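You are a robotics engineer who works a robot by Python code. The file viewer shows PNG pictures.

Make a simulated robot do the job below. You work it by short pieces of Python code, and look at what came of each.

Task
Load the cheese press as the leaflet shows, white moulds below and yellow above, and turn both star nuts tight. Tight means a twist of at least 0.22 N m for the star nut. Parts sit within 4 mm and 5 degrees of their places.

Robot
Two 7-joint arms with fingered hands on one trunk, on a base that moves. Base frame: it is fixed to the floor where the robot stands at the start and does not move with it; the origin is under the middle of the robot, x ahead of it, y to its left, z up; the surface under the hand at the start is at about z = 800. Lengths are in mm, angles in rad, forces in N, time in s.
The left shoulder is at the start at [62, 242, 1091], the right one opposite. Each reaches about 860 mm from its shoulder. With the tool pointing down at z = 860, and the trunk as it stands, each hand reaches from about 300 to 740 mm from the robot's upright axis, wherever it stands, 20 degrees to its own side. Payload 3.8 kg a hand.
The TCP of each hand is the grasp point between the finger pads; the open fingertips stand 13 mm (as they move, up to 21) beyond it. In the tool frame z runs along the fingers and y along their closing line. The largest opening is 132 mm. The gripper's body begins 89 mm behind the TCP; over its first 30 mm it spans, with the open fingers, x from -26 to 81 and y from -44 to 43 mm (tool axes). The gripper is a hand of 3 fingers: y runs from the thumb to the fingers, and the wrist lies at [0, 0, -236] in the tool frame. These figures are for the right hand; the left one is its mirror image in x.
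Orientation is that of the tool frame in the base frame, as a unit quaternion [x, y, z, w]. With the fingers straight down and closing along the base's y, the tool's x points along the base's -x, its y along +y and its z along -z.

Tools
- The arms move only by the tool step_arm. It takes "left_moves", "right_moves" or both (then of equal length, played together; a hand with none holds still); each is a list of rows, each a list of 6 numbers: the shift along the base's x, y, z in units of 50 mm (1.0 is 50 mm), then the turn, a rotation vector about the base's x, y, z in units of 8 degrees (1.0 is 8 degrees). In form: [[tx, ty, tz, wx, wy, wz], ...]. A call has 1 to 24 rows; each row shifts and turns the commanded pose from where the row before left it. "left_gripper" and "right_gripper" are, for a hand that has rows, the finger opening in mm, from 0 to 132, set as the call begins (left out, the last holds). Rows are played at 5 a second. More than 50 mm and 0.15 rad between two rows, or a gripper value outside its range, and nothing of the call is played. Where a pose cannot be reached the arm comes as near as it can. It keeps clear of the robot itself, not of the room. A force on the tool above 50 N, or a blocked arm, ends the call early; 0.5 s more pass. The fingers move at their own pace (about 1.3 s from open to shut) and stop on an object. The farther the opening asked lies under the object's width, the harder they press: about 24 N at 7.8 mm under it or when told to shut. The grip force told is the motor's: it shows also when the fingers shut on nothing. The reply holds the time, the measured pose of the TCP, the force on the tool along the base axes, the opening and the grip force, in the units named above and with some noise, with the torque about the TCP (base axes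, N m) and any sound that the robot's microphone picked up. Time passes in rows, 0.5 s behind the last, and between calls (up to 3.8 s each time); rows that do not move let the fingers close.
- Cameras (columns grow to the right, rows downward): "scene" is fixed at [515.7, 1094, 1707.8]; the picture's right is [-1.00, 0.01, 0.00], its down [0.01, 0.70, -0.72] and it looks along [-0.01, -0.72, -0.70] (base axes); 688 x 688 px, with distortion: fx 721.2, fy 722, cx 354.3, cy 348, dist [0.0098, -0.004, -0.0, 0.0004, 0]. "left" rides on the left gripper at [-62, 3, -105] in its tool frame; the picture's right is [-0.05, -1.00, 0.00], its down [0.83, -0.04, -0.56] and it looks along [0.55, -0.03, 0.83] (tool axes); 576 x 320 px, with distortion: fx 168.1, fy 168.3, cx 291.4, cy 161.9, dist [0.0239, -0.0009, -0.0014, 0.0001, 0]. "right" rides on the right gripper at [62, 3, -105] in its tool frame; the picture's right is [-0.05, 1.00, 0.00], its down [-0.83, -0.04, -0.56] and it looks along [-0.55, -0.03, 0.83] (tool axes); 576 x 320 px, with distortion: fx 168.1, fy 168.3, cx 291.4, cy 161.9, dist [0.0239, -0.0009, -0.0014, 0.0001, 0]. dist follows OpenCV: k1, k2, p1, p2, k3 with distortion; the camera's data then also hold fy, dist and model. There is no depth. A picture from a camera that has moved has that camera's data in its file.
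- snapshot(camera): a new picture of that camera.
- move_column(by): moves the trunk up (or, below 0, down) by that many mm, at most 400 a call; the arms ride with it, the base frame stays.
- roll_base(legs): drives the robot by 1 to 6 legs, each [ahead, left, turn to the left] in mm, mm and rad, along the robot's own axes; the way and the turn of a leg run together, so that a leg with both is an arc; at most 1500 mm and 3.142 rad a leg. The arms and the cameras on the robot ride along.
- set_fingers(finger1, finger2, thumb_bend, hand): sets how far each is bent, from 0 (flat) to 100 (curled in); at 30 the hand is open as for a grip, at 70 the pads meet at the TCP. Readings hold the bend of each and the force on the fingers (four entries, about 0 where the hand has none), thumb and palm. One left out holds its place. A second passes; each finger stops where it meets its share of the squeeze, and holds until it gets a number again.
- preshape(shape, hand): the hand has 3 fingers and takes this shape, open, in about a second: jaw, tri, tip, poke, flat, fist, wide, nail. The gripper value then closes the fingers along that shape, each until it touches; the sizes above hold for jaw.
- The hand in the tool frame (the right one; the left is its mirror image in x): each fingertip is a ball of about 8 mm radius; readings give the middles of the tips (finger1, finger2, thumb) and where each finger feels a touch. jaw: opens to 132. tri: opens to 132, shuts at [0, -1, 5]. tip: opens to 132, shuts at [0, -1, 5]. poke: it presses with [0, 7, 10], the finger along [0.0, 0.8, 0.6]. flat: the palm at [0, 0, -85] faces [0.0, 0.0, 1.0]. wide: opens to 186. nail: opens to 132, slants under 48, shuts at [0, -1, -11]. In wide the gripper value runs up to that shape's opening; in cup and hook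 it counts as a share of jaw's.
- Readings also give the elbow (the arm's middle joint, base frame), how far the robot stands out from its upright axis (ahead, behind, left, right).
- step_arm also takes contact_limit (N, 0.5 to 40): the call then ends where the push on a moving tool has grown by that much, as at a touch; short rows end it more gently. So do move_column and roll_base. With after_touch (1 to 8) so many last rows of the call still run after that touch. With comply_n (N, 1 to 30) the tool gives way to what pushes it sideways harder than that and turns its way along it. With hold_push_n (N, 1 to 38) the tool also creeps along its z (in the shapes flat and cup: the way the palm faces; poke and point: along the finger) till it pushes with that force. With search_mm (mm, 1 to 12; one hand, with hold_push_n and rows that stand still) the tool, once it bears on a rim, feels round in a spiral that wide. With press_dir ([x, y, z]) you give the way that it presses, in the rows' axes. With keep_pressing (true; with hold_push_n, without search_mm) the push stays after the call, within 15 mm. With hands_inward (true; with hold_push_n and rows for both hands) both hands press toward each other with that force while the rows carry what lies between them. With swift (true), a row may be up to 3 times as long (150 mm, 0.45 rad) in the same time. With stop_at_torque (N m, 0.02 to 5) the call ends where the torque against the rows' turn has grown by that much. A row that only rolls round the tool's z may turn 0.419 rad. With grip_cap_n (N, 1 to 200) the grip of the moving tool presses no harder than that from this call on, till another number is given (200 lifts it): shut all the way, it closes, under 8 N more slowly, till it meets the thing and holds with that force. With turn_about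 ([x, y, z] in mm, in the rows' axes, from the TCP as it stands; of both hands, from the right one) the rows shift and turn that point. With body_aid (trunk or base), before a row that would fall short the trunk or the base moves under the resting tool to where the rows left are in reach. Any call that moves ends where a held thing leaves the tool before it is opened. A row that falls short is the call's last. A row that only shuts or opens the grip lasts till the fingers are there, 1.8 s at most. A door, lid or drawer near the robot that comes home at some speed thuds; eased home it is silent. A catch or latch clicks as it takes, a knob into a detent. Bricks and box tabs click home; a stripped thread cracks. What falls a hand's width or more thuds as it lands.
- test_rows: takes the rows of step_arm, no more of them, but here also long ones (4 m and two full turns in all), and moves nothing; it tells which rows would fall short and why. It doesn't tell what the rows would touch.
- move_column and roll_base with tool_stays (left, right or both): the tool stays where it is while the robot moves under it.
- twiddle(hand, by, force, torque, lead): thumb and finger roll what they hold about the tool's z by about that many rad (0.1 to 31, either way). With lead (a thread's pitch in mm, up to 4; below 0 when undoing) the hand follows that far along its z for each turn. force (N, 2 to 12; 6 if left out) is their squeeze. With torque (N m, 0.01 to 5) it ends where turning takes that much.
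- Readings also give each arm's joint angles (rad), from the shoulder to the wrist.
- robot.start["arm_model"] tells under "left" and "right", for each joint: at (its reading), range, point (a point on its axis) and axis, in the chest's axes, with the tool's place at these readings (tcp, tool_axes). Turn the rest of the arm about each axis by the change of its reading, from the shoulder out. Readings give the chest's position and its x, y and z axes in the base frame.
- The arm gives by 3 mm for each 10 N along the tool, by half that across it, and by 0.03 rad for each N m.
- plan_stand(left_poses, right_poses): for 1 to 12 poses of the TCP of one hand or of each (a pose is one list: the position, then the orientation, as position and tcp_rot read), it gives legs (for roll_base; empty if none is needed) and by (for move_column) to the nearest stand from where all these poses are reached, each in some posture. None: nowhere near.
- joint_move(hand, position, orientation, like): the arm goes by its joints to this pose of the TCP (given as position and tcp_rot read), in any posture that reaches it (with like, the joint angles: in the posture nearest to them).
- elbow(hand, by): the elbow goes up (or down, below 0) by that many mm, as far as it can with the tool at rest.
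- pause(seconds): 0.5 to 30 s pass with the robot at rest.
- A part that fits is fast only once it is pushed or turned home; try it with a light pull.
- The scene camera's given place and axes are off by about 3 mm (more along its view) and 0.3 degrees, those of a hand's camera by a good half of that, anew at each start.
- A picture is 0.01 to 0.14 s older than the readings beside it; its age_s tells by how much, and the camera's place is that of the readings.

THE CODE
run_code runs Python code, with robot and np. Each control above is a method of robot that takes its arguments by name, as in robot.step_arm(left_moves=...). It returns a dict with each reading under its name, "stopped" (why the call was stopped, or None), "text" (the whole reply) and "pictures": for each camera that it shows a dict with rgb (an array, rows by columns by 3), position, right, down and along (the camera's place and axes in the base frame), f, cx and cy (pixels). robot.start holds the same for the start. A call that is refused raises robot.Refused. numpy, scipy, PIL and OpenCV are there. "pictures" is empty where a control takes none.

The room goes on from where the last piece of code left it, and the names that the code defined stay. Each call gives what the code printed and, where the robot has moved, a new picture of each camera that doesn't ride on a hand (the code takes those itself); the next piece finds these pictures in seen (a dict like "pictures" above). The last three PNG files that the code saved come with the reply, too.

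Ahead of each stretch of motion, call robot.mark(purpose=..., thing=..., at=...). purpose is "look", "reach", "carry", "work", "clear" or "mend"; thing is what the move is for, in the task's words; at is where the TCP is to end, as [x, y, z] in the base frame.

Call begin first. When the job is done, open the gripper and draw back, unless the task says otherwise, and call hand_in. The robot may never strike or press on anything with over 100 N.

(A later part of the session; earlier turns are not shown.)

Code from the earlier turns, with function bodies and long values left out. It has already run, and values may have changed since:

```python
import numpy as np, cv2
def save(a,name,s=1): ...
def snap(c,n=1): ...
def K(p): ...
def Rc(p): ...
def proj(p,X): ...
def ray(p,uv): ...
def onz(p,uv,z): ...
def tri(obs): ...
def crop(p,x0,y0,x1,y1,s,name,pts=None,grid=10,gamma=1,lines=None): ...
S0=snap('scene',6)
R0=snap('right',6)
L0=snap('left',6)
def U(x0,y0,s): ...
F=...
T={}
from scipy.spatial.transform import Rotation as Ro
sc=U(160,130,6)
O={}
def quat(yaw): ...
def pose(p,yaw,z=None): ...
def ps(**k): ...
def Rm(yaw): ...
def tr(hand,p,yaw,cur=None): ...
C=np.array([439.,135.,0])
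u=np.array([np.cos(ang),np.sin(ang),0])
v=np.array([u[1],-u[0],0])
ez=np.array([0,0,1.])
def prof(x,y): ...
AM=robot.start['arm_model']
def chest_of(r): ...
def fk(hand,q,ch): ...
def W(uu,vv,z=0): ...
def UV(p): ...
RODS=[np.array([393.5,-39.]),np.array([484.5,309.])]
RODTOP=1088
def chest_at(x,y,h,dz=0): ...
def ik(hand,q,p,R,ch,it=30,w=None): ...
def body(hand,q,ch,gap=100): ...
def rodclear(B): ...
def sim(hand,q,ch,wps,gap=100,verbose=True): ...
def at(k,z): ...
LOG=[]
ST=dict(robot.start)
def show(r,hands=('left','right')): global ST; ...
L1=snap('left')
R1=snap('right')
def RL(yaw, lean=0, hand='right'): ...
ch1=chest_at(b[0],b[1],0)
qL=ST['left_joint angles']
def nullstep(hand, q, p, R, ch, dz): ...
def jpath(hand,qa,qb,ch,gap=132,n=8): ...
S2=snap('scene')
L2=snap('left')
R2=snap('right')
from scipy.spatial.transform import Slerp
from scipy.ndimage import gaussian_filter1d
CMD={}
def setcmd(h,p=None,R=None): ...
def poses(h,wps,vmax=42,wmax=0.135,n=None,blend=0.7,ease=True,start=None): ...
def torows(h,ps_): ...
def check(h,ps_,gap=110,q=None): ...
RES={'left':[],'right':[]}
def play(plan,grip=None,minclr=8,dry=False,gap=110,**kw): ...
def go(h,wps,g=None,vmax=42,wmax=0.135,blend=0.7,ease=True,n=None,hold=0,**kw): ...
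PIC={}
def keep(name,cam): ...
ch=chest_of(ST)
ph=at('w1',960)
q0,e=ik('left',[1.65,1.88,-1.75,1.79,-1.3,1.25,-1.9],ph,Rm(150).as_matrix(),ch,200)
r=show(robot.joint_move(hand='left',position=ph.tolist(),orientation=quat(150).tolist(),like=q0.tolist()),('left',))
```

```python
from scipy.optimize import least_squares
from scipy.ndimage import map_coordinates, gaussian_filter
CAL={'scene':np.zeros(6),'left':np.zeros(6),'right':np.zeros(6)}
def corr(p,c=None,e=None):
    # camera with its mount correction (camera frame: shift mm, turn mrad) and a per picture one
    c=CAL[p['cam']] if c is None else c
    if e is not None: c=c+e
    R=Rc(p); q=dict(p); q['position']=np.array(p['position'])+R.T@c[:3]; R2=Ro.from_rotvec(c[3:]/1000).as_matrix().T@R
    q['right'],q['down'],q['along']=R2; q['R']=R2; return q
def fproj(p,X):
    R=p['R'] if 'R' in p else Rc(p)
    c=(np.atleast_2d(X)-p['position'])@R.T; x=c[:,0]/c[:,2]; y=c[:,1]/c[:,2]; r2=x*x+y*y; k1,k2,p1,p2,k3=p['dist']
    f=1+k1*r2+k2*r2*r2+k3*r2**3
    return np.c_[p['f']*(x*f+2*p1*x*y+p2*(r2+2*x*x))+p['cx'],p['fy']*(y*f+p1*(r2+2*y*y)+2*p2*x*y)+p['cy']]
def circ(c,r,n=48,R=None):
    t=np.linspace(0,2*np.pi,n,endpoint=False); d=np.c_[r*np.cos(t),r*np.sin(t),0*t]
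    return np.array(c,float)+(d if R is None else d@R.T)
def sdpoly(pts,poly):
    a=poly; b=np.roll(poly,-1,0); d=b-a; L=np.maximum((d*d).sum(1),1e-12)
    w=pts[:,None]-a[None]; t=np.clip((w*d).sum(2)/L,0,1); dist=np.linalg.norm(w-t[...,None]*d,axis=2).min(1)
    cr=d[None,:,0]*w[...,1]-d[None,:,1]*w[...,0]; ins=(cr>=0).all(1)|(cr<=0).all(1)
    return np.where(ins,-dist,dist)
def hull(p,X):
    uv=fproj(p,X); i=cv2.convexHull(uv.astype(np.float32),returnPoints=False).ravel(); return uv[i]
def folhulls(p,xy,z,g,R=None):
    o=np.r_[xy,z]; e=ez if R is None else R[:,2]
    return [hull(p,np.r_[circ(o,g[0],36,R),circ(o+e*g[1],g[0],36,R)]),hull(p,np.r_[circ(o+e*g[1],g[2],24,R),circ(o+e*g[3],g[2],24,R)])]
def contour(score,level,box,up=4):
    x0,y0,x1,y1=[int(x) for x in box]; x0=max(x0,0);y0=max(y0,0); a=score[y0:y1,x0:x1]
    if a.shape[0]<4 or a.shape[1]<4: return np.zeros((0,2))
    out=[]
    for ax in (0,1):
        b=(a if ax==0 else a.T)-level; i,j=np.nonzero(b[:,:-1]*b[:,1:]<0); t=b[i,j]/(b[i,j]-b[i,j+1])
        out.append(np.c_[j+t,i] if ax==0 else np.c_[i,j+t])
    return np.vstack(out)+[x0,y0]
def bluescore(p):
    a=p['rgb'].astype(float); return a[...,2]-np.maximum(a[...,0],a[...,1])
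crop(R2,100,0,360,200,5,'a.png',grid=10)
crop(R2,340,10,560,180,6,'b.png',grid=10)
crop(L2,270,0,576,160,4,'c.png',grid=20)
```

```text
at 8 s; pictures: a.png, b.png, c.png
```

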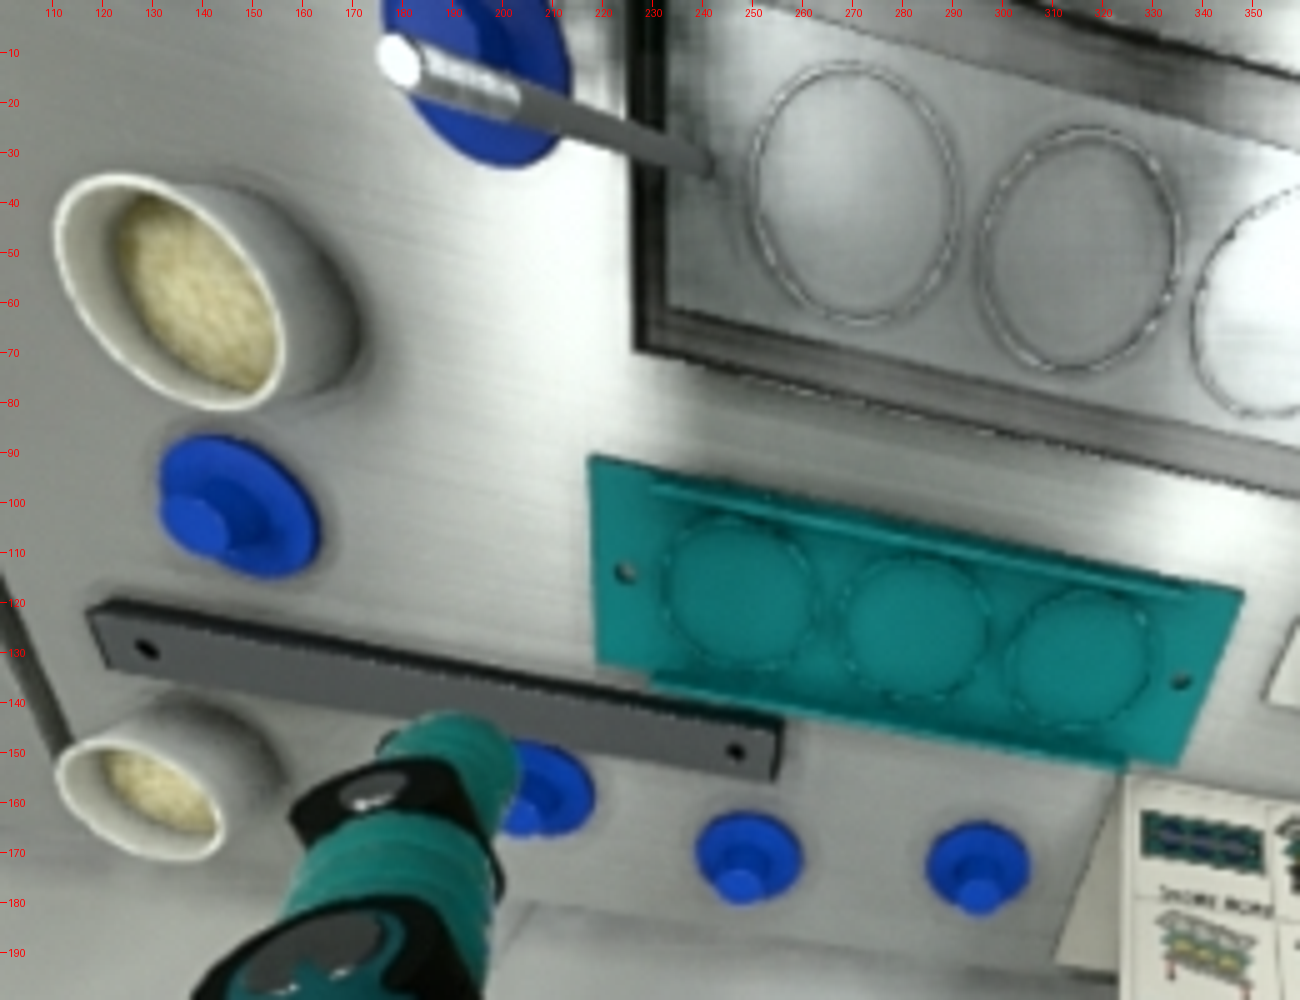

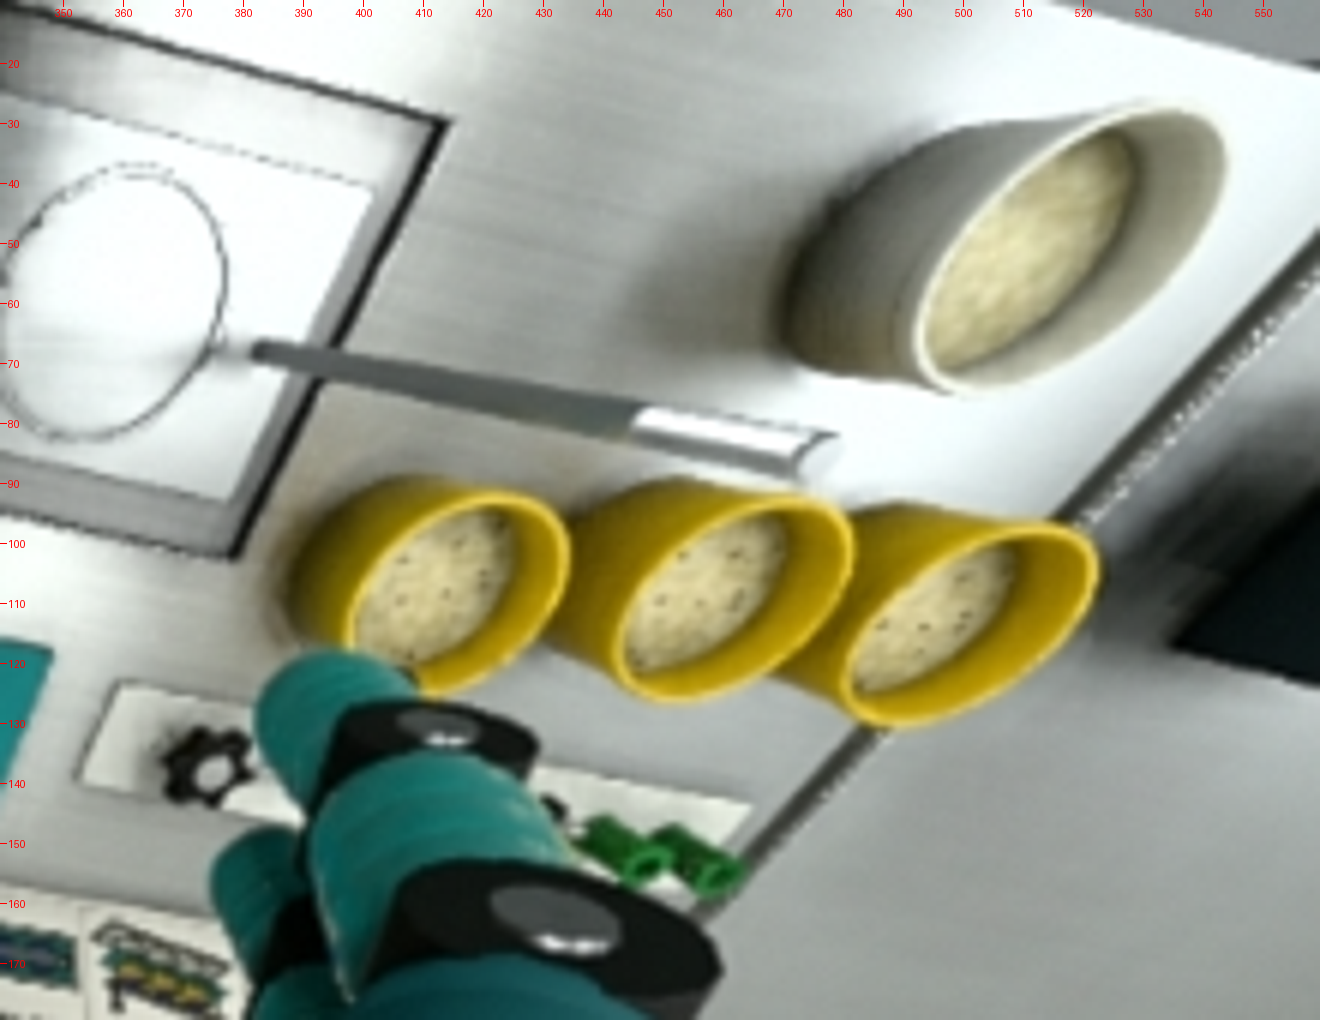

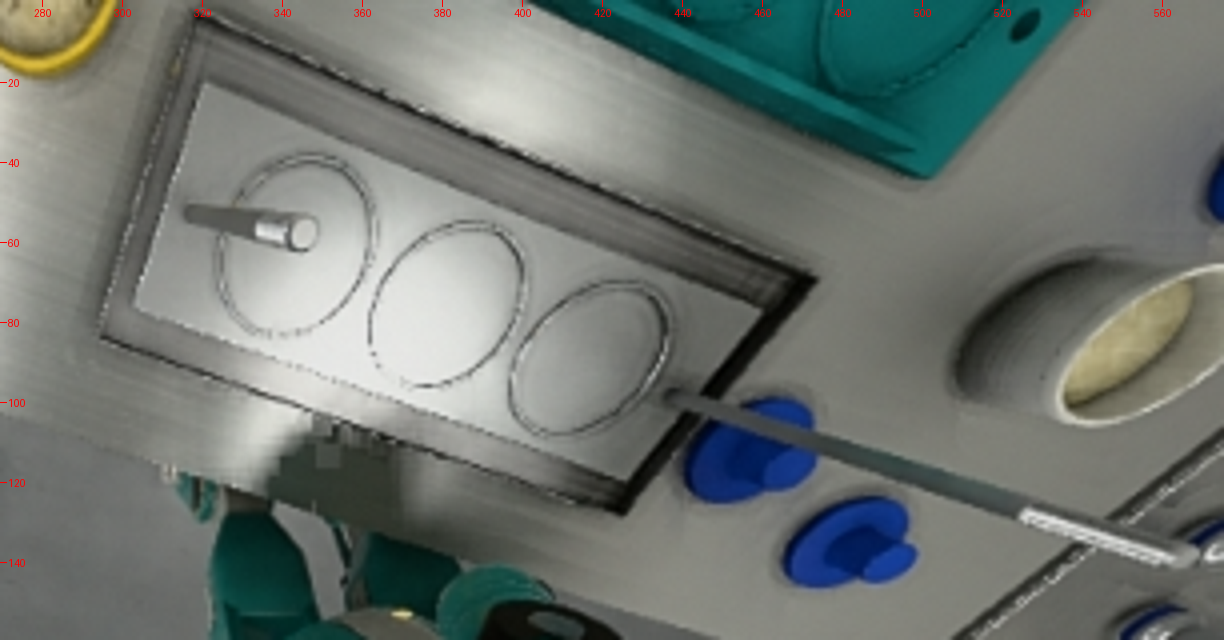

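```python
PAR={}; PRI={}; OBS={}
def par(n,val,sig,reset=False):
    if n not in PAR or reset:
        PAR[n]=np.atleast_1d(np.array(val,float)).copy(); PRI[n]=(PAR[n].copy(),np.ones(len(PAR[n]))*np.array(sig,float))
par('c_scene',np.zeros(6),[2.5,2.5,4,4.5,4.5,4.5]); par('c_left',np.zeros(6),[1.5,1.5,2,2.7,2.7,2.7]); par('c_right',np.zeros(6),[1.5,1.5,2,2.7,2.7,2.7])
def camof(pn,P=None):
    P=PAR if P is None else P; p=PIC[pn]
    return corr(p,P['c_'+p['cam']],P.get('e_'+pn))
def addobs(key,pn,deps,fn,sig):
    p=PIC[pn]; d=['c_'+p['cam']]+list(deps)
    if p['cam']!='scene': par('e_'+pn,np.zeros(6),[.7,.7,.7,1.5,1.5,1.5]); d.append('e_'+pn)
    OBS[(key,pn)]=(d,lambda P:fn(camof(pn,P),P),sig)
def solve(it=5,verbose=True,only=None):
    global COV,IDX
    names=list(PAR) if only is None else only; IDX={};k=0
    for n in names: IDX[n]=slice(k,k+len(PAR[n])); k+=len(PAR[n])
    for _ in range(it):
        H=np.zeros((k,k)); g=np.zeros(k); rep={}
        for n in names:
            m,s=PRI[n]; i=IDX[n]; H[i,i]+=np.diag(1/s**2); g[i]+=(PAR[n]-m)/s**2
        for key,(d,fn,sig) in OBS.items():
            d=[n for n in d if n in IDX]
            if not d: continue
            r=fn(PAR).ravel(); cols=[];ii=[]
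            for n in d:
                for j in range(len(PAR[n])):
                    PAR[n][j]+=.02; cols.append((fn(PAR).ravel()-r)/.02); PAR[n][j]-=.02; ii.append(IDX[n].start+j)
            J=np.array(cols).T; w=1/(1+(r/(0.5 if len(r)>4 else 0.9))**2)/sig**2*min(1,8/len(r))
            H[np.ix_(ii,ii)]+=J.T@(J*w[:,None]); g[ii]+=J.T@(w*r); rep[key]=np.median(abs(r)) if len(r)>4 else abs(r).max()
        dx=-np.linalg.solve(H,g)
        for n in names: PAR[n]+=dx[IDX[n]]
    COV=np.linalg.inv(H)
    for c in CAL: CAL[c]=PAR['c_'+c]
    if verbose:
        print('median res %.2f'%np.median(list(rep.values())),'worst',[(k_,round(x,2)) for k_,x in sorted(rep.items(),key=lambda t:-t[1])[:8]])
def rep(*ns):
    for n in ns: print(n,PAR[n].round(1),'+-',np.sqrt(np.diag(COV)[IDX[n]]).round(1) if n in IDX else '')
def pt(key,pn,uv,deps=None,f=None,sig=0.4):
    if f is None: deps=[key]; f=lambda P:P[key]
    addobs(key,pn,deps,lambda c,P:fproj(c,f(P))[0]-np.array(uv),sig)
par('zt',800,5); par('fg',[36,8,15,40],3); par('zb',826,5); par('zrod',1086,8); par('zpl',809,5); par('zbm',822,5); par('ztray',825,5)
par('rodR',RODS[0],10); par('rodL',RODS[1],10)
for k in ('pL','pR','bL','bR','fA','fB','fC','fD','fE','fF','w1','w2','w3','y1','y2','y3'): par(k,O[k][:2],15)
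for k in ('base_c1','base_c2','tray_c1','tray_c2','plate_c','plate_c2'): par(k,T[k][:2],15)
ZOF={'pL':'zpl','pR':'zpl','bL':'zbm','bR':'zbm','base_c1':'zb','base_c2':'zb','tray_c1':'ztray','tray_c2':'ztray','plate_c':'zpl','plate_c2':'zpl'}
def feat(k,pn,uv,sig=0.4):
    if k.startswith('rod'):
        n=k[:4]; z='zb' if k.endswith('base') else 'zrod'
    else: n=k; z=ZOF[k]
    pt(k,pn,uv,[n,z],lambda P:np.r_[P[n],P[z]],sig)
nm={id(S0):'S0',id(R0):'R0',id(L0):'L0'}; ren={'plate_hR':'pR','plate_hL':'pL','beam_hL':'bL'}
for k,o in F.items():
    k=ren.get(k,k)
    if k in ZOF or k.startswith('rod'):
        for p,uv in o: feat(k,nm[id(p)],uv,0.3 if k in('pL','pR','bL') else 0.6)
feat('bR','S0',sc(878,214),.3)
a2=U(100,0,5); b2=U(340,10,6); c2=U(270,0,4)
for k,uv in [('rodR_top',a2(400,61)),('rodR_base',a2(705,165)),('pR',a2(625,573)),('pL',a2(1181,681)),('bR',a2(147,649)),('bL',a2(736,751)),('plate_c',a2(588,455)),('plate_c2',a2(1245,593)),('rodL_top',b2(820,456)),('rodL_base',b2(261,351)),('tray_c2',b2(452,119)),('base_c2',b2(375,187))]: feat(k,'R2',uv,0.3 if k in('pL','pR','bL','bR') else 0.6)
for k,uv in [('rodL_top',c2(304,233)),('rodL_base',c2(191,213)),('rodR_base',c2(673,397)),('rodR_top',c2(1183,555)),('pR',c2(1025,25)),('base_c2',c2(133,304)),('base_c1',c2(625,481)),('tray_c2',c2(99,338)),('tray_c1',c2(625,515))]: feat(k,'L2',uv,0.6)
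solve()
def folobs(k,pn,tol=3):
    c=camof(pn); hs=folhulls(c,PAR[k],PAR['zt'][0],PAR['fg']); A=np.vstack(hs)
    if ((np.r_[PAR[k],820]-c['position'])@c['R'][2])<30: return
    sco=bluescore(c); box=np.r_[A.min(0)-5,A.max(0)+6]
    if box[2]<10 or box[3]<10 or box[0]>c['rgb'].shape[1]-10 or box[1]>c['rgb'].shape[0]-10: return
    sub=sco[max(0,int(box[1])):int(box[3]),max(0,int(box[0])):int(box[2])]
    if (sub>45).sum()<40: return
    lev=np.median(sub[sub>45])*.5; q=contour(sco,lev,box)
    d=np.minimum(sdpoly(q,hs[0]),sdpoly(q,hs[1])); q=q[abs(d)<tol]
    if len(q)<25: return
    q=q[::max(1,len(q)//60)]
    def fn(c,P):
        hs=folhulls(c,P[k],P['zt'][0],P['fg']); return np.minimum(sdpoly(q,hs[0]),sdpoly(q,hs[1]))
    addobs(k,pn,[k,'zt','fg'],fn,0.3)
for tol in (4,1.5):
    for pn in ('S0','R0','L0','R1','L1','R2','L2'):
        for k in ('fA','fB','fC','fD','fE','fF'): folobs(k,pn,tol)
    solve(4)
rep(*[n for n in PAR if n[0]!='w' and n[0]!='y'])
for a,b in(('rodR','rodL'),('pR','pL'),('bR','bL')):
    d=PAR[b]-PAR[a];print(a,np.linalg.norm(d),np.degrees(np.arctan2(d[1],d[0])))
```

```text
median res 0.26 worst [(('rodL_top', 'R0'), np.float64(1.85)), (('rodL_top', 'R2'), np.float64(0.93)), (('tray_c1', 'L2'), np.float64(0.74)), (('plate_c', 'R0'), np.float64(0.7)), (('tray_c1', 'R0'), np.float64(0.67)), (('rodR_base', 'L2'), np.float64(0.67)), (('base_c2', 'L2'), np.float64(0.66)), (('base_c2', 'R2'), np.float64(0.66))]
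median res 0.18 worst [(('rodL_top', 'R0'), np.float64(2.02)), (('tray_c1', 'R0'), np.float64(0.83)), (('plate_c', 'R0'), np.float64(0.69)), (('tray_c1', 'L2'), np.float64(0.69)), (('rodR_base', 'L2'), np.float64(0.67)), (('base_c2', 'L2'), np.float64(0.63)), (('tray_c1', 'S0'), np.float64(0.62)), (('base_c2', 'R2'), np.float64(0.61))]
median res 0.18 worst [(('rodL_top', 'R0'), np.float64(2.03)), (('tray_c1', 'R0'), np.float64(0.88)), (('plate_c', 'R0'), np.float64(0.69)), (('tray_c1', 'L2'), np.float64(0.67)), (('rodR_base', 'L2'), np.float64(0.67)), (('base_c2', 'L2'), np.float64(0.6)), (('base_c2', 'R2'), np.float64(0.58)), (('rodR_base', 'L0'), np.float64(0.57))]
c_scene [-0.1  0.2  2.6 -1.3  2.6 -0.9] +- [1.7 1.6 2.9 1.1 1.3 1.3]
c_left [-0.4 -0.4  0.7 -0.5  0.4  0.6] +- [1.1 1.2 1.3 1.7 1.6 1.7]
c_right [-0.7  0.8 -1.  -0.1  2.   1.1] +- [1.2 1.1 1.2 1.5 1.6 1.6]
zt [801.8] +- [1.6]
fg [39.2  4.9 16.9 38.7] +- [0.2 0.4 0.3 0.4]
zb [825.7] +- [1.6]
zrod [1085.7] +- [1.2]
zpl [808.4] +- [1.6]
zbm [821.1] +- [1.8]
ztray [824.4] +- [1.7]
rodR [393.1 -37.5] +- [1.2 1.4]
rodL [483.7 311.6] +- [1.1 1.2]
pL [676.  213.6] +- [1.4 1.3]
pR [ 584.7 -136.2] +- [1.5 1.7]
bL [706.  -89.2] +- [1.6 1.7]
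bR [ 615.3 -438.6] +- [1.8 2.6]
fA [ 278.6 -259. ] +- [1.5 1.8]
fB [ 349.3 -136.2] +- [1.4 1.5]
fC [ 538.6 -351. ] +- [1.6 2.1]
fD [ 738.9 -243.9] +- [1.7 1.9]
fE [ 808.3 -103.4] +- [1.7 1.6]
fF [827.6  72.5] +- [1.7 1.4]
base_c1 [331.5 -37.4] +- [1.5 1.7]
base_c2 [431.1 343.3] +- [1.3 1.4]
tray_c1 [304.  -49.9] +- [1.5 1.9]
tray_c2 [411.  364.6] +- [1.3 1.4]
plate_c [ 517.  -137.8] +- [1.7 1.9]
plate_c2 [617.9 248.2] +- [1.5 1.6]
e_R0 [-0.2  0.6 -0.9 -1.   1.  -1.3] +- [0.6 0.6 0.5 1.1 1.  1. ]
e_L0 [ 0.2 -0.1 -0.3  0.3  1.1 -0.2] +- [0.6 0.6 0.6 1.3 1.1 1.2]
e_R2 [ 0.3  0.1  0.3 -0.5 -0.7  1.1] +- [0.6 0.6 0.5 1.1 1.  1. ]
e_L2 [-0.2 -0.1 -0.   0.1  0.1  0.4] +- [0.6 0.6 0.6 1.2 1.  1.2]
e_R1 [-0.2 -0.5  0.4  1.5  0.2  0.5] +- [0.6 0.6 0.5 1.1 1.1 1.1]
e_L1 [-0.   0.1  0.4 -0.6 -1.1 -0. ] +- [0.6 0.6 0.6 1.3 1.1 1.3]
rodR 360.6855328380215 75.45215227594014
pR 361.53481770486576 75.37269387338213
bR 361.0114075670358 75.44991881276184
at 8 s; pictures: none, as the robot has not moved
```

```python
def lum(p): return p['rgb'].astype(float).mean(2)
def edgepts(c,X,img,mode,tol=2.5,thr=4,closed=True,mask=None):
    uv=fproj(c,X); t=(np.roll(uv,-1,0)-np.roll(uv,1,0)) if closed else np.gradient(uv,axis=0); t/=np.linalg.norm(t,axis=1)[:,None]; n=np.c_[t[:,1],-t[:,0]]
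    if closed and ((uv-uv.mean(0))*n).sum()<0: n=-n
    s=np.arange(-tol,tol+.01,.1); out=[]; H_,W_=img.shape[:2]
    fr=((X-c['position'])@c['R'][2])>20
    def smp(a,b,off):
        xy=a[None]+(s+off)[:,None]*b[None]
        return np.mean([map_coordinates(img,[xy[:,1]+k*b[0],xy[:,0]-k*b[1]],order=1,mode='nearest') for k in(-.6,0,.6)],0)
    for a,b,f_ in zip(uv,n,fr):
        if not(f_ and 2<a[0]<W_-3 and 2<a[1]<H_-3): continue
        if mask is not None and mask[int(round(a[1])),int(round(a[0]))]: continue
        if isinstance(mode,tuple):
            w=mode[1]; m=smp(a,b,0); l_=smp(a,b,-w); r_=smp(a,b,w)
            val={'ridge':lambda:m-np.maximum(l_,r_),'valley':lambda:np.minimum(l_,r_)-m,'both':lambda:abs(smp(a,b,w/2)-smp(a,b,w*1.5))+abs(smp(a,b,-w/2)-smp(a,b,-w*1.5))}[mode[0]]()
        else:
            gq=smp(a,b,.7)-smp(a,b,-.7); val={'up':gq,'down':-gq,'abs':abs(gq)}[mode]
        val=gaussian_filter1d(val,3); i=val.argmax()
        if val[i]>thr and 0<i<len(s)-1: out.append(a+s[i]*b)
    return np.array(out).reshape(-1,2)
def tealmask(p,d=5):
    a=p['rgb'].astype(float); m=((np.minimum(a[...,1],a[...,2])-a[...,0])>18)
    return cv2.dilate(m.astype(np.uint8),np.ones((d,d),np.uint8))>0
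def circobs(key,pn,deps,f,mode,img=None,tol=2.5,thr=4,n=60,sig=0.3,mask=None,minn=15):
    c=camof(pn); cen,rad=f(PAR); q=edgepts(c,circ(cen,rad,n),lum(c) if img is None else img,mode,tol,thr,mask=mask)
    if len(q)<minn: OBS.pop((key,pn),None); return q
    def fn(c,P):
        cen,rad=f(P); return sdpoly(q,fproj(c,circ(cen,rad,72)))
    addobs(key,pn,deps,fn,sig); return q
par('mg',[41.5,57],3)  # rim's middle radius, height
def rimobs(k,pn,tol=2.5):
    c=camof(pn); dist=np.linalg.norm(np.r_[PAR[k],857]-c['position']); w=max(1.3,2.6*c['f']/dist)
    return circobs(k,pn,[k,'mg','zt'],lambda P:(np.r_[P[k],P['zt']+P['mg'][1]],P['mg'][0]),('ridge',w),tol=tol,mask=tealmask(c))
par('rg',[48,109,3],3)
def ringc(P,i): 
    d=P['rodL']-P['rodR']; return (P['rodL']+P['rodR'])/2+i*P['rg'][1]*d/np.linalg.norm(d)
for tol in(4,2,1.5):
    Q={}
    for pn,ks in [('S0','w1 w2 w3 y1 y2 y3'),('R0','w1 w2 y2 y3'),('R2','w1 w2 w3 y1 y2 y3'),('L2','w1 w2'),('L3','w1 y3')]:
        for k in ks.split(): Q[k,pn]=rimobs(k,pn,tol+(2 if pn=='L3' else 0))
    solve(3)
rep('mg','zt','w1','w2','w3','y1','y2','y3','c_left','c_right','c_scene','rodR','rodL')
def cl(c,cen,r,R=None): X=fproj(c,circ(cen,r,60,R)); return np.r_[X,X[:1]]
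c=camof('L3'); crop(c,240,55,345,160,10,'a.png',pts=Q['w1','L3'],lines=[cl(c,np.r_[PAR['w1'],PAR['zt']+PAR['mg'][1]],PAR['mg'][0]),cl(c,np.r_[PAR['w1'],PAR['zt']+36],39.5)])
c=camof('S0'); crop(c,330,255,450,410,8,'b.png',lines=[cl(c,np.r_[ringc(PAR,i),PAR['zb']+2],48) for i in(-1,0,1)])
c=camof('R2'); crop(c,230,0,400,100,7,'c.png',lines=[cl(c,np.r_[ringc(PAR,i),PAR['zb']+2],48) for i in(-1,0,1)])
```

```text
median res 0.16 worst [(('rodL_top', 'R0'), np.float64(2.03)), (('tray_c1', 'R0'), np.float64(0.91)), (('base_c2', 'L2'), np.float64(0.89)), (('plate_c', 'R0'), np.float64(0.68)), (('base_c2', 'R2'), np.float64(0.67)), (('tray_c1', 'S0'), np.float64(0.63)), (('tray_c1', 'L2'), np.float64(0.62)), (('tray_c2', 'S0'), np.float64(0.62))]
median res 0.16 worst [(('rodL_top', 'R0'), np.float64(2.05)), (('tray_c1', 'R0'), np.float64(0.92)), (('base_c2', 'L2'), np.float64(0.89)), (('plate_c', 'R0'), np.float64(0.69)), (('base_c2', 'R2'), np.float64(0.67)), (('tray_c1', 'L2'), np.float64(0.64)), (('tray_c1', 'S0'), np.float64(0.64)), (('tray_c2', 'S0'), np.float64(0.63))]
median res 0.16 worst [(('rodL_top', 'R0'), np.float64(2.06)), (('tray_c1', 'R0'), np.float64(0.93)), (('base_c2', 'L2'), np.float64(0.89)), (('plate_c', 'R0'), np.float64(0.69)), (('base_c2', 'R2'), np.float64(0.68)), (('tray_c1', 'L2'), np.float64(0.64)), (('tray_c2', 'S0'), np.float64(0.64)), (('tray_c1', 'S0'), np.float64(0.64))]
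mg [43.7 57. ] +- [0.1 0.5]
zt [802.7] +- [1.4]
w1 [471.  586.5] +- [1.  1.1]
w2 [ 434.5 -285.7] +- [1.3 1.6]
w3 [ 701.9 -462.5] +- [1.6 2. ]
y1 [586.7 407.4] +- [1. 1.]
y2 [596.3 529.9] +- [1. 1.]
y3 [615.5 639. ] +- [1.1 1.2]
c_left [-0.5 -0.6  1.  -0.7  0.9  1.8] +- [1.  1.  1.1 1.6 1.4 1.5]
c_right [-0.9  0.7 -1.5  0.2  2.   0.6] +- [1.1 1.1 1.2 1.3 1.2 1.4]
c_scene [ 0.6  0.9  4.4 -0.1  2.6 -1.2] +- [1.5 1.3 2.2 0.8 1.1 1.2]
rodR [392.7 -37.9] +- [1.1 1.2]
rodL [483.3 311.2] +- [1. 1.]
at 8 s; pictures: a.png, b.png, c.png
```

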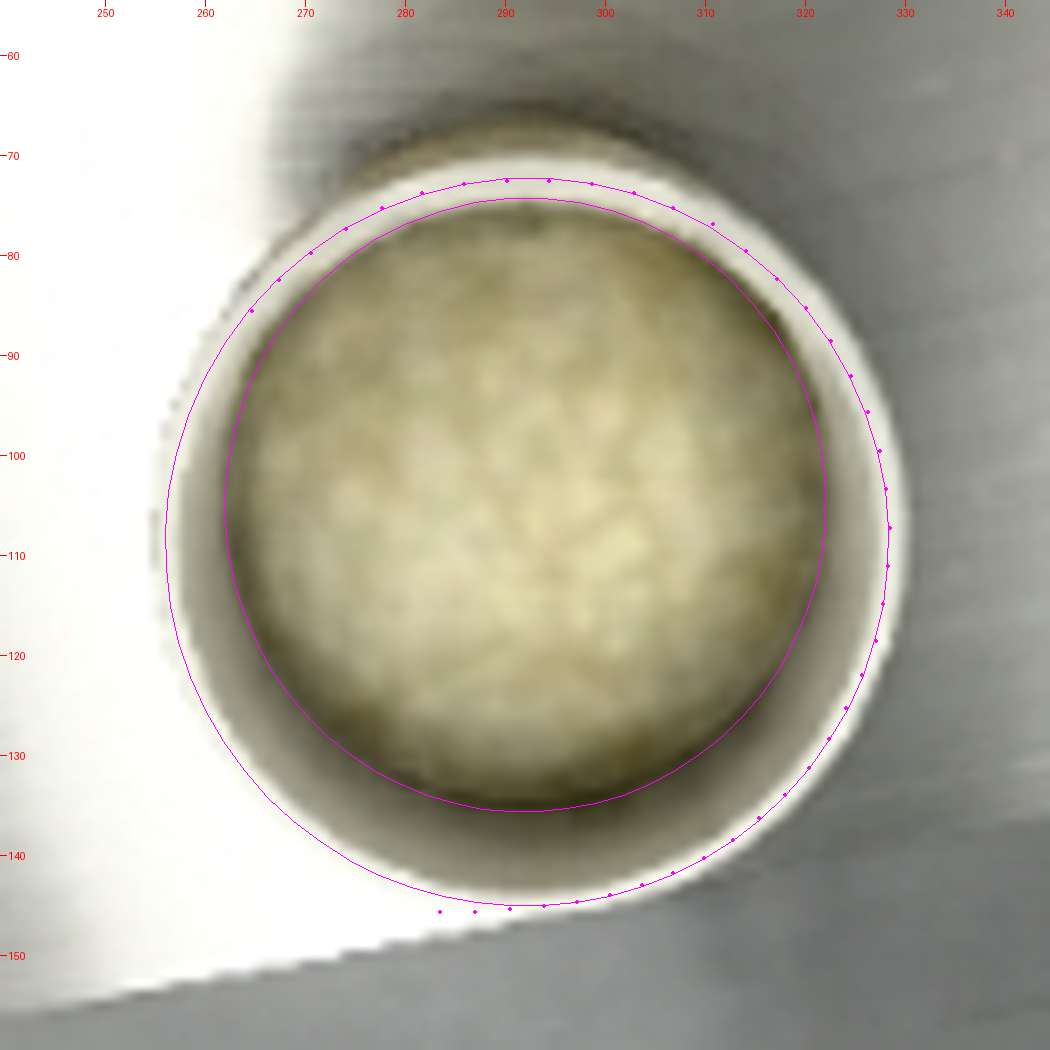

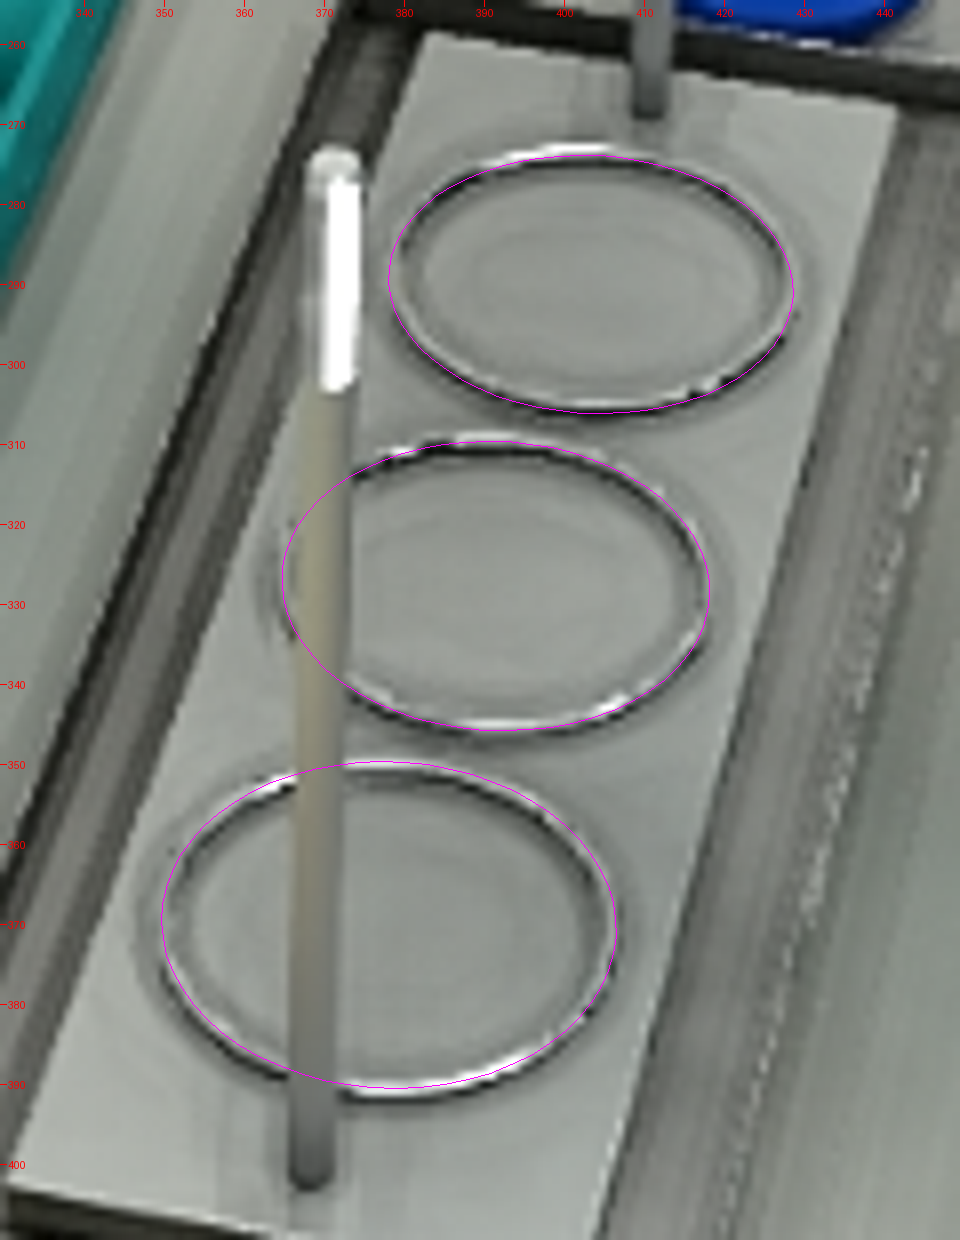

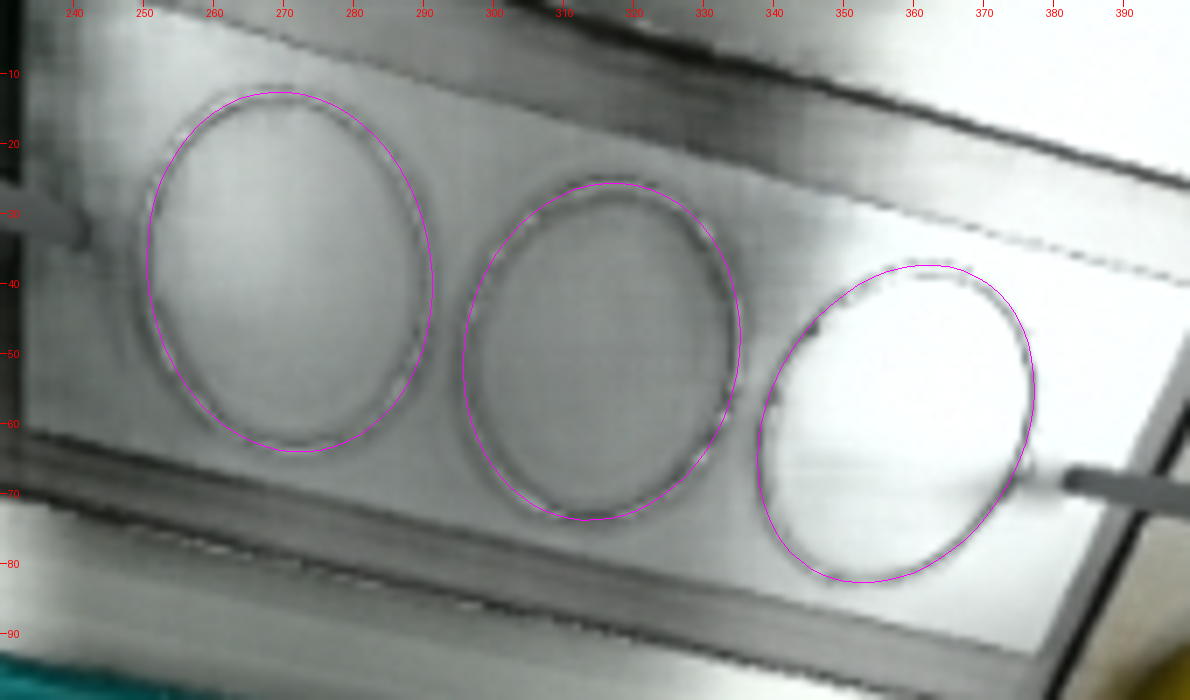

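```python
def upd():
    global C,u,v,RODS,RODTOP
    d=PAR['rodL']-PAR['rodR']; u=np.r_[d/np.linalg.norm(d),0]; v=np.array([u[1],-u[0],0]); C=np.r_[(PAR['rodL']+PAR['rodR'])/2,0]; RODS=[PAR['rodR'].copy(),PAR['rodL'].copy()]; RODTOP=PAR['zrod'][0]+1
upd(); print(C,u)
_body=body
def body(hand,q,ch,gap=100):
    B=_body(hand,q,ch,gap); p,R,_,_=fk(hand,q,ch); sg=1 if hand=='right' else -1
    return B+[('box',p+R@[-sg*30,0,-135],18)]
def P3(k,z): return np.r_[PAR[k],z]
def fing(h):
    print('   tips',ST[h+'_fingertips'],'forces',ST[h+'_finger forces'],'bend',ST[h+'_bend'])
robot.mark(purpose='reach',thing='white mould',at=P3('w1',845).tolist())
go('left',[(P3('w1',900),150),(P3('w1',845),150)],g=116,vmax=32)
keep('L4','left')
r=go('left',[(P3('w1',845),150)],g=78,n=1,grip_cap_n=18); fing('left')
save(keep('L5','left')['rgb'],'l.png',2); print(r['text'])
```

```text
[437.97806749 136.65741626   0.        ] [0.25130163 0.96790882 0.        ]
  check left: rows 5 err 0.0 clr (204, 'finger-L') margin 0.69 q [1.33, 1.75, -1.72, 1.76, -1.4, 0.96, -1.88] elbow [ 224.  612. 1248.]
t 9.3 stopped: None | base [120.1, 63.4, -0.003] chest [105.9, 63.7, 1178.1]
  left [470.7, 588.2, 844.1] uv [445.3 -81.8] yaw 150.1 z [-0.005 -0.003 -1.   ] F [-0.6, -0.4, 0.5] M [0.0, -0.02, 0.0] gap 114.1 grip 0.0
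    q [1.337, 1.745, -1.742, 1.744, -1.386, 0.953, -1.89] elbow [224.7, 608.2, 1251.1] clr (204, 'finger-L')
  extra: ["left joints allow a turn about the tool's z of: [1.047, -4.887]"]
    off cmd [-0.3  1.7 -0.9] [-0.16  0.28  0.09]
  check left: rows 1 err 0.0 clr (204, 'finger-L') margin 0.76 q [1.34, 1.75, -1.74, 1.75, -1.39, 0.95, -1.88] elbow [ 225.  610. 1249.]
t 10.8 stopped: None | base [120.1, 63.4, -0.003] chest [106.3, 63.8, 1178.1]
  left [471.0, 588.1, 843.7] uv [445.3 -81.5] yaw 150.1 z [-0.002 -0.001 -1.   ] F [0.2, 0.7, 0.0] M [0.09, -0.06, -0.01] gap 81.7 grip 15.4
    q [1.337, 1.747, -1.742, 1.745, -1.391, 0.949, -1.887] elbow [224.7, 608.2, 1251.1] clr (217, 'finger-L')
  extra: ['left_mean force: [-0.1, 0.13, 0.04]', 'left_touch: [[-9.7, 42.9, 6.0], [9.9, 43.5, 5.8], [-1.2, -45.8, 4.3]]', 'right_mean force: [0.22, -0.14, 0.22]', "left joints allow a turn about the tool's z of: [1.047, -4.887]"]
    off cmd [ 0.   1.6 -1.3] [-0.08  0.14  0.09]
   tips [[-12.5, 47.7, 5.3], [12.2, 48.4, 6.3], [-0.1, -52.4, 4.0]] forces [9.1, 9.1, 0.0, 0.0, 17.8, 0.0] bend [46.0, 46.0, 45.0]
time: 10.8
left_position: [471.0, 588.1, 843.7]
left_tcp_rot: [0.258, 0.966, -0.001, -0.001]
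left_contact_force: [0.2, 0.7, 0.0]
left_mean force: [-0.1, 0.13, 0.04]
left_moment: [0.09, -0.06, -0.01]
left_finger_gap: 81.7
left_grasp_force: 15.4
left_shape: jaw
left_bend: [46.0, 46.0, 45.0]
left_finger forces: [9.1, 9.1, 0.0, 0.0, 17.8, 0.0]
left_fingertips: [[-12.5, 47.7, 5.3], [12.2, 48.4, 6.3], [-0.1, -52.4, 4.0]]
left_touch: [[-9.7, 42.9, 6.0], [9.9, 43.5, 5.8], [-1.2, -45.8, 4.3]]
left_joint angles: [1.337, 1.747, -1.742, 1.745, -1.391, 0.949, -1.887]
left_elbow: [224.7, 608.2, 1251.1]
right_position: [490.6, 74.8, 1219.5]
right_tcp_rot: [0.001, 1.0, 0.0, -0.001]
right_contact_force: [0.2, 0.9, -0.7]
right_mean force: [0.22, -0.14, 0.22]
right_moment: [0.02, 0.02, 0.02]
right_finger_gap: 132.1
right_grasp_force: 0.0
right_shape: jaw
right_bend: [30.0, 30.0, 30.0]
right_finger forces: [0.0, 0.0, 0.1, 0.1, 0.0, 0.0]
right_fingertips: [[12.0, 74.4, 4.9], [-12.8, 73.9, 4.8], [-0.3, -75.1, 4.0]]
right_joint angles: [2.19, 0.681, -1.189, 1.518, 2.098, -1.813, -0.147]
right_elbow: [423.1, -205.6, 1368.1]
left joints allow a turn about the tool's z of: [1.047, -4.887]
trunk travel left (down, up): [-474.0, 7.0]
robot x, y, heading: [120.1, 63.4, -0.003]
stands out: [436.0, 280.0, 612.0, 330.0]
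chest position: [106.3, 63.8, 1178.1]
chest axes: [[0.9877, -0.0001, -0.1563], [0.0, 1.0, -0.0001], [0.1563, 0.0, 0.9877]]
at 11 s; pictures: scene, l.png
```

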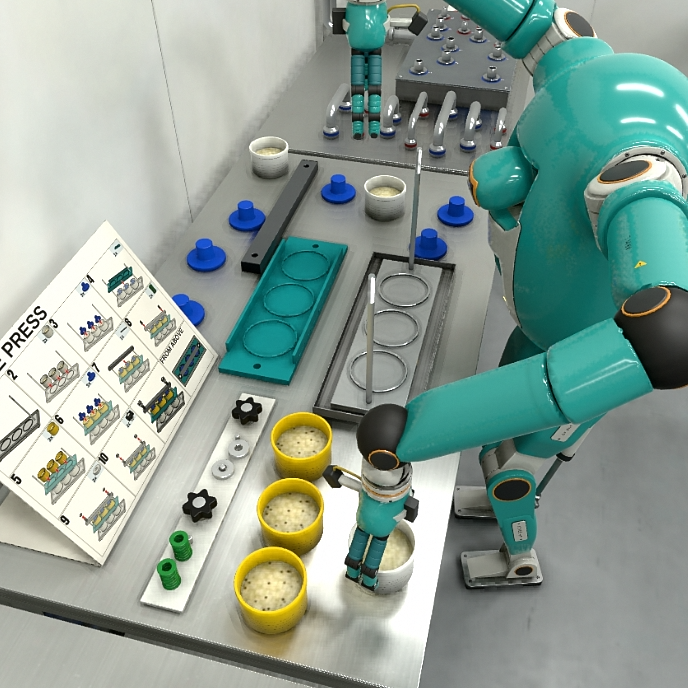

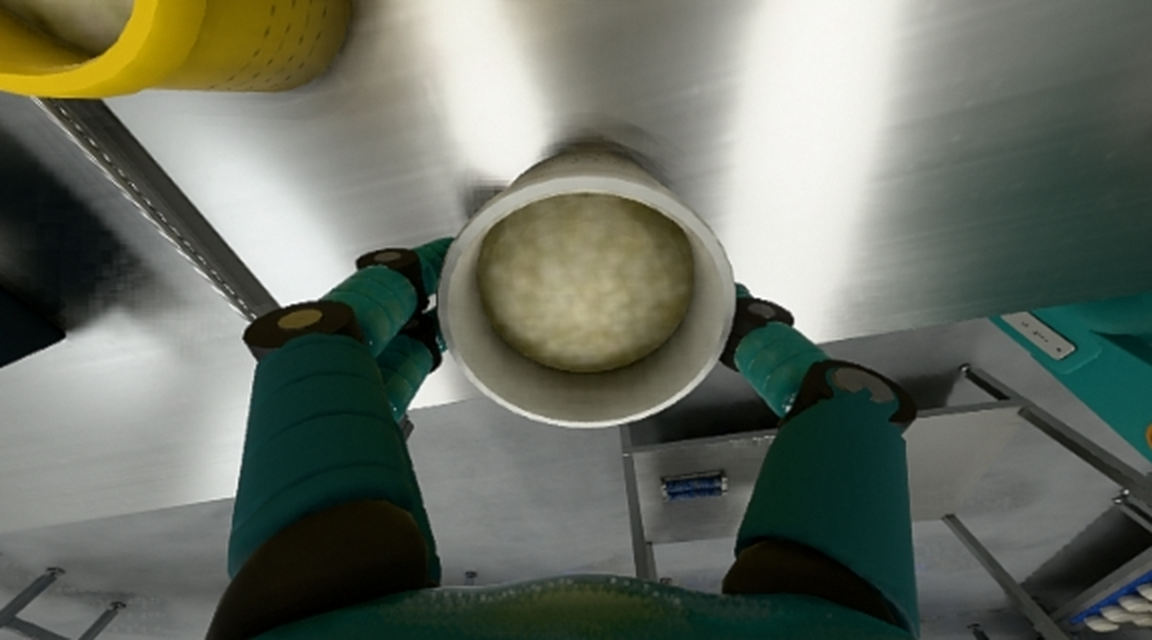

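```python
def G(p,R,d=5.3): return np.array(p,float)-R.apply([0,0,d])
Rw3=RL(175,18)
pl=poses('left',[(P3('w1',935),150),(W(330,90,985),150),(W(130,160,985),125),(W(0,20,950),110),(W(0,0,905),110)],blend=0.8)
pr=poses('right',[(W(-230,150,1180),RL(170,8)),(G(P3('w3',945),Rw3),Rw3)],n=len(pl)-3,blend=1.2)
robot.mark(purpose='carry',thing='white mould',at=W(0,0,868).tolist())
r=play({'left':pl,'right':pr},grip={'right':120}); fing('left'); print(r['left_touch'])
save(keep('L6','left')['rgb'],'l.png',2); save(keep('R6','right')['rgb'],'r.png',2); keep('S6','scene');
```

```text
check left: rows 20 err 0.0 clr (62, 'fore-L') margin 0.32 q [1.72, 0.84, -1.58, 2.2, -1.62, 1.27, -1.09] elbow [ 447.  422. 1231.]
  check right: rows 20 err 0.0 clr (138, 'finger-R') margin 0.20 q [1.38, 1.38, -1.34, 1.13, 1.71, -1.11, -1.43] elbow [ 331. -440. 1213.]
t 15.3 stopped: None | base [120.1, 63.4, -0.003] chest [107.9, 62.8, 1176.9]
  left [436.9, 137.0, 903.0] uv [ 0.1 -1.1] yaw 110.2 z [-0.002 -0.003 -1.   ] F [-0.1, -0.3, -3.3] M [-0.02, 0.01, 0.01] gap 81.8 grip 11.0
    q [1.759, 0.846, -1.623, 2.206, -1.607, 1.227, -1.077] elbow [450.1, 419.2, 1239.7] clr (65, 'fore-L')
  right [699.5, -461.8, 951.0] uv [-513.5  403.5] yaw 174.9 z [ 0.305 -0.031 -0.952] F [0.7, 0.5, 0.0] M [-0.02, -0.04, 0.0] gap 119.5 grip 0.0
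    q [1.379, 1.382, -1.321, 1.143, 1.695, -1.122, -1.412] elbow [329.5, -441.6, 1215.0] clr (233, 'upper-R')
  extra: ['left_touch: [[-10.1, 41.5, 5.4], [9.6, 41.5, 5.0], [-0.7, -45.4, 3.4]]', "left joints allow a turn about the tool's z of: [1.92, -4.014]", "right joints allow a turn about the tool's z of: [4.363, -1.571]"]
    off cmd [-1.1  0.3 -2. ] [-0.19  0.13  0.2 ]
    off cmd [-0.7  0.6  1. ] [-0.22  0.16 -0.14]
   tips [[-11.6, 47.3, 4.8], [12.4, 48.3, 4.9], [-0.1, -52.4, 4.0]] forces [5.5, 5.4, 0.0, 0.0, 10.6, 0.1] bend [46.0, 46.0, 45.0]
[[-10.1, 41.5, 5.4], [9.6, 41.5, 5.0], [-0.7, -45.4, 3.4]]
at 15 s; pictures: scene, l.png, r.png
```

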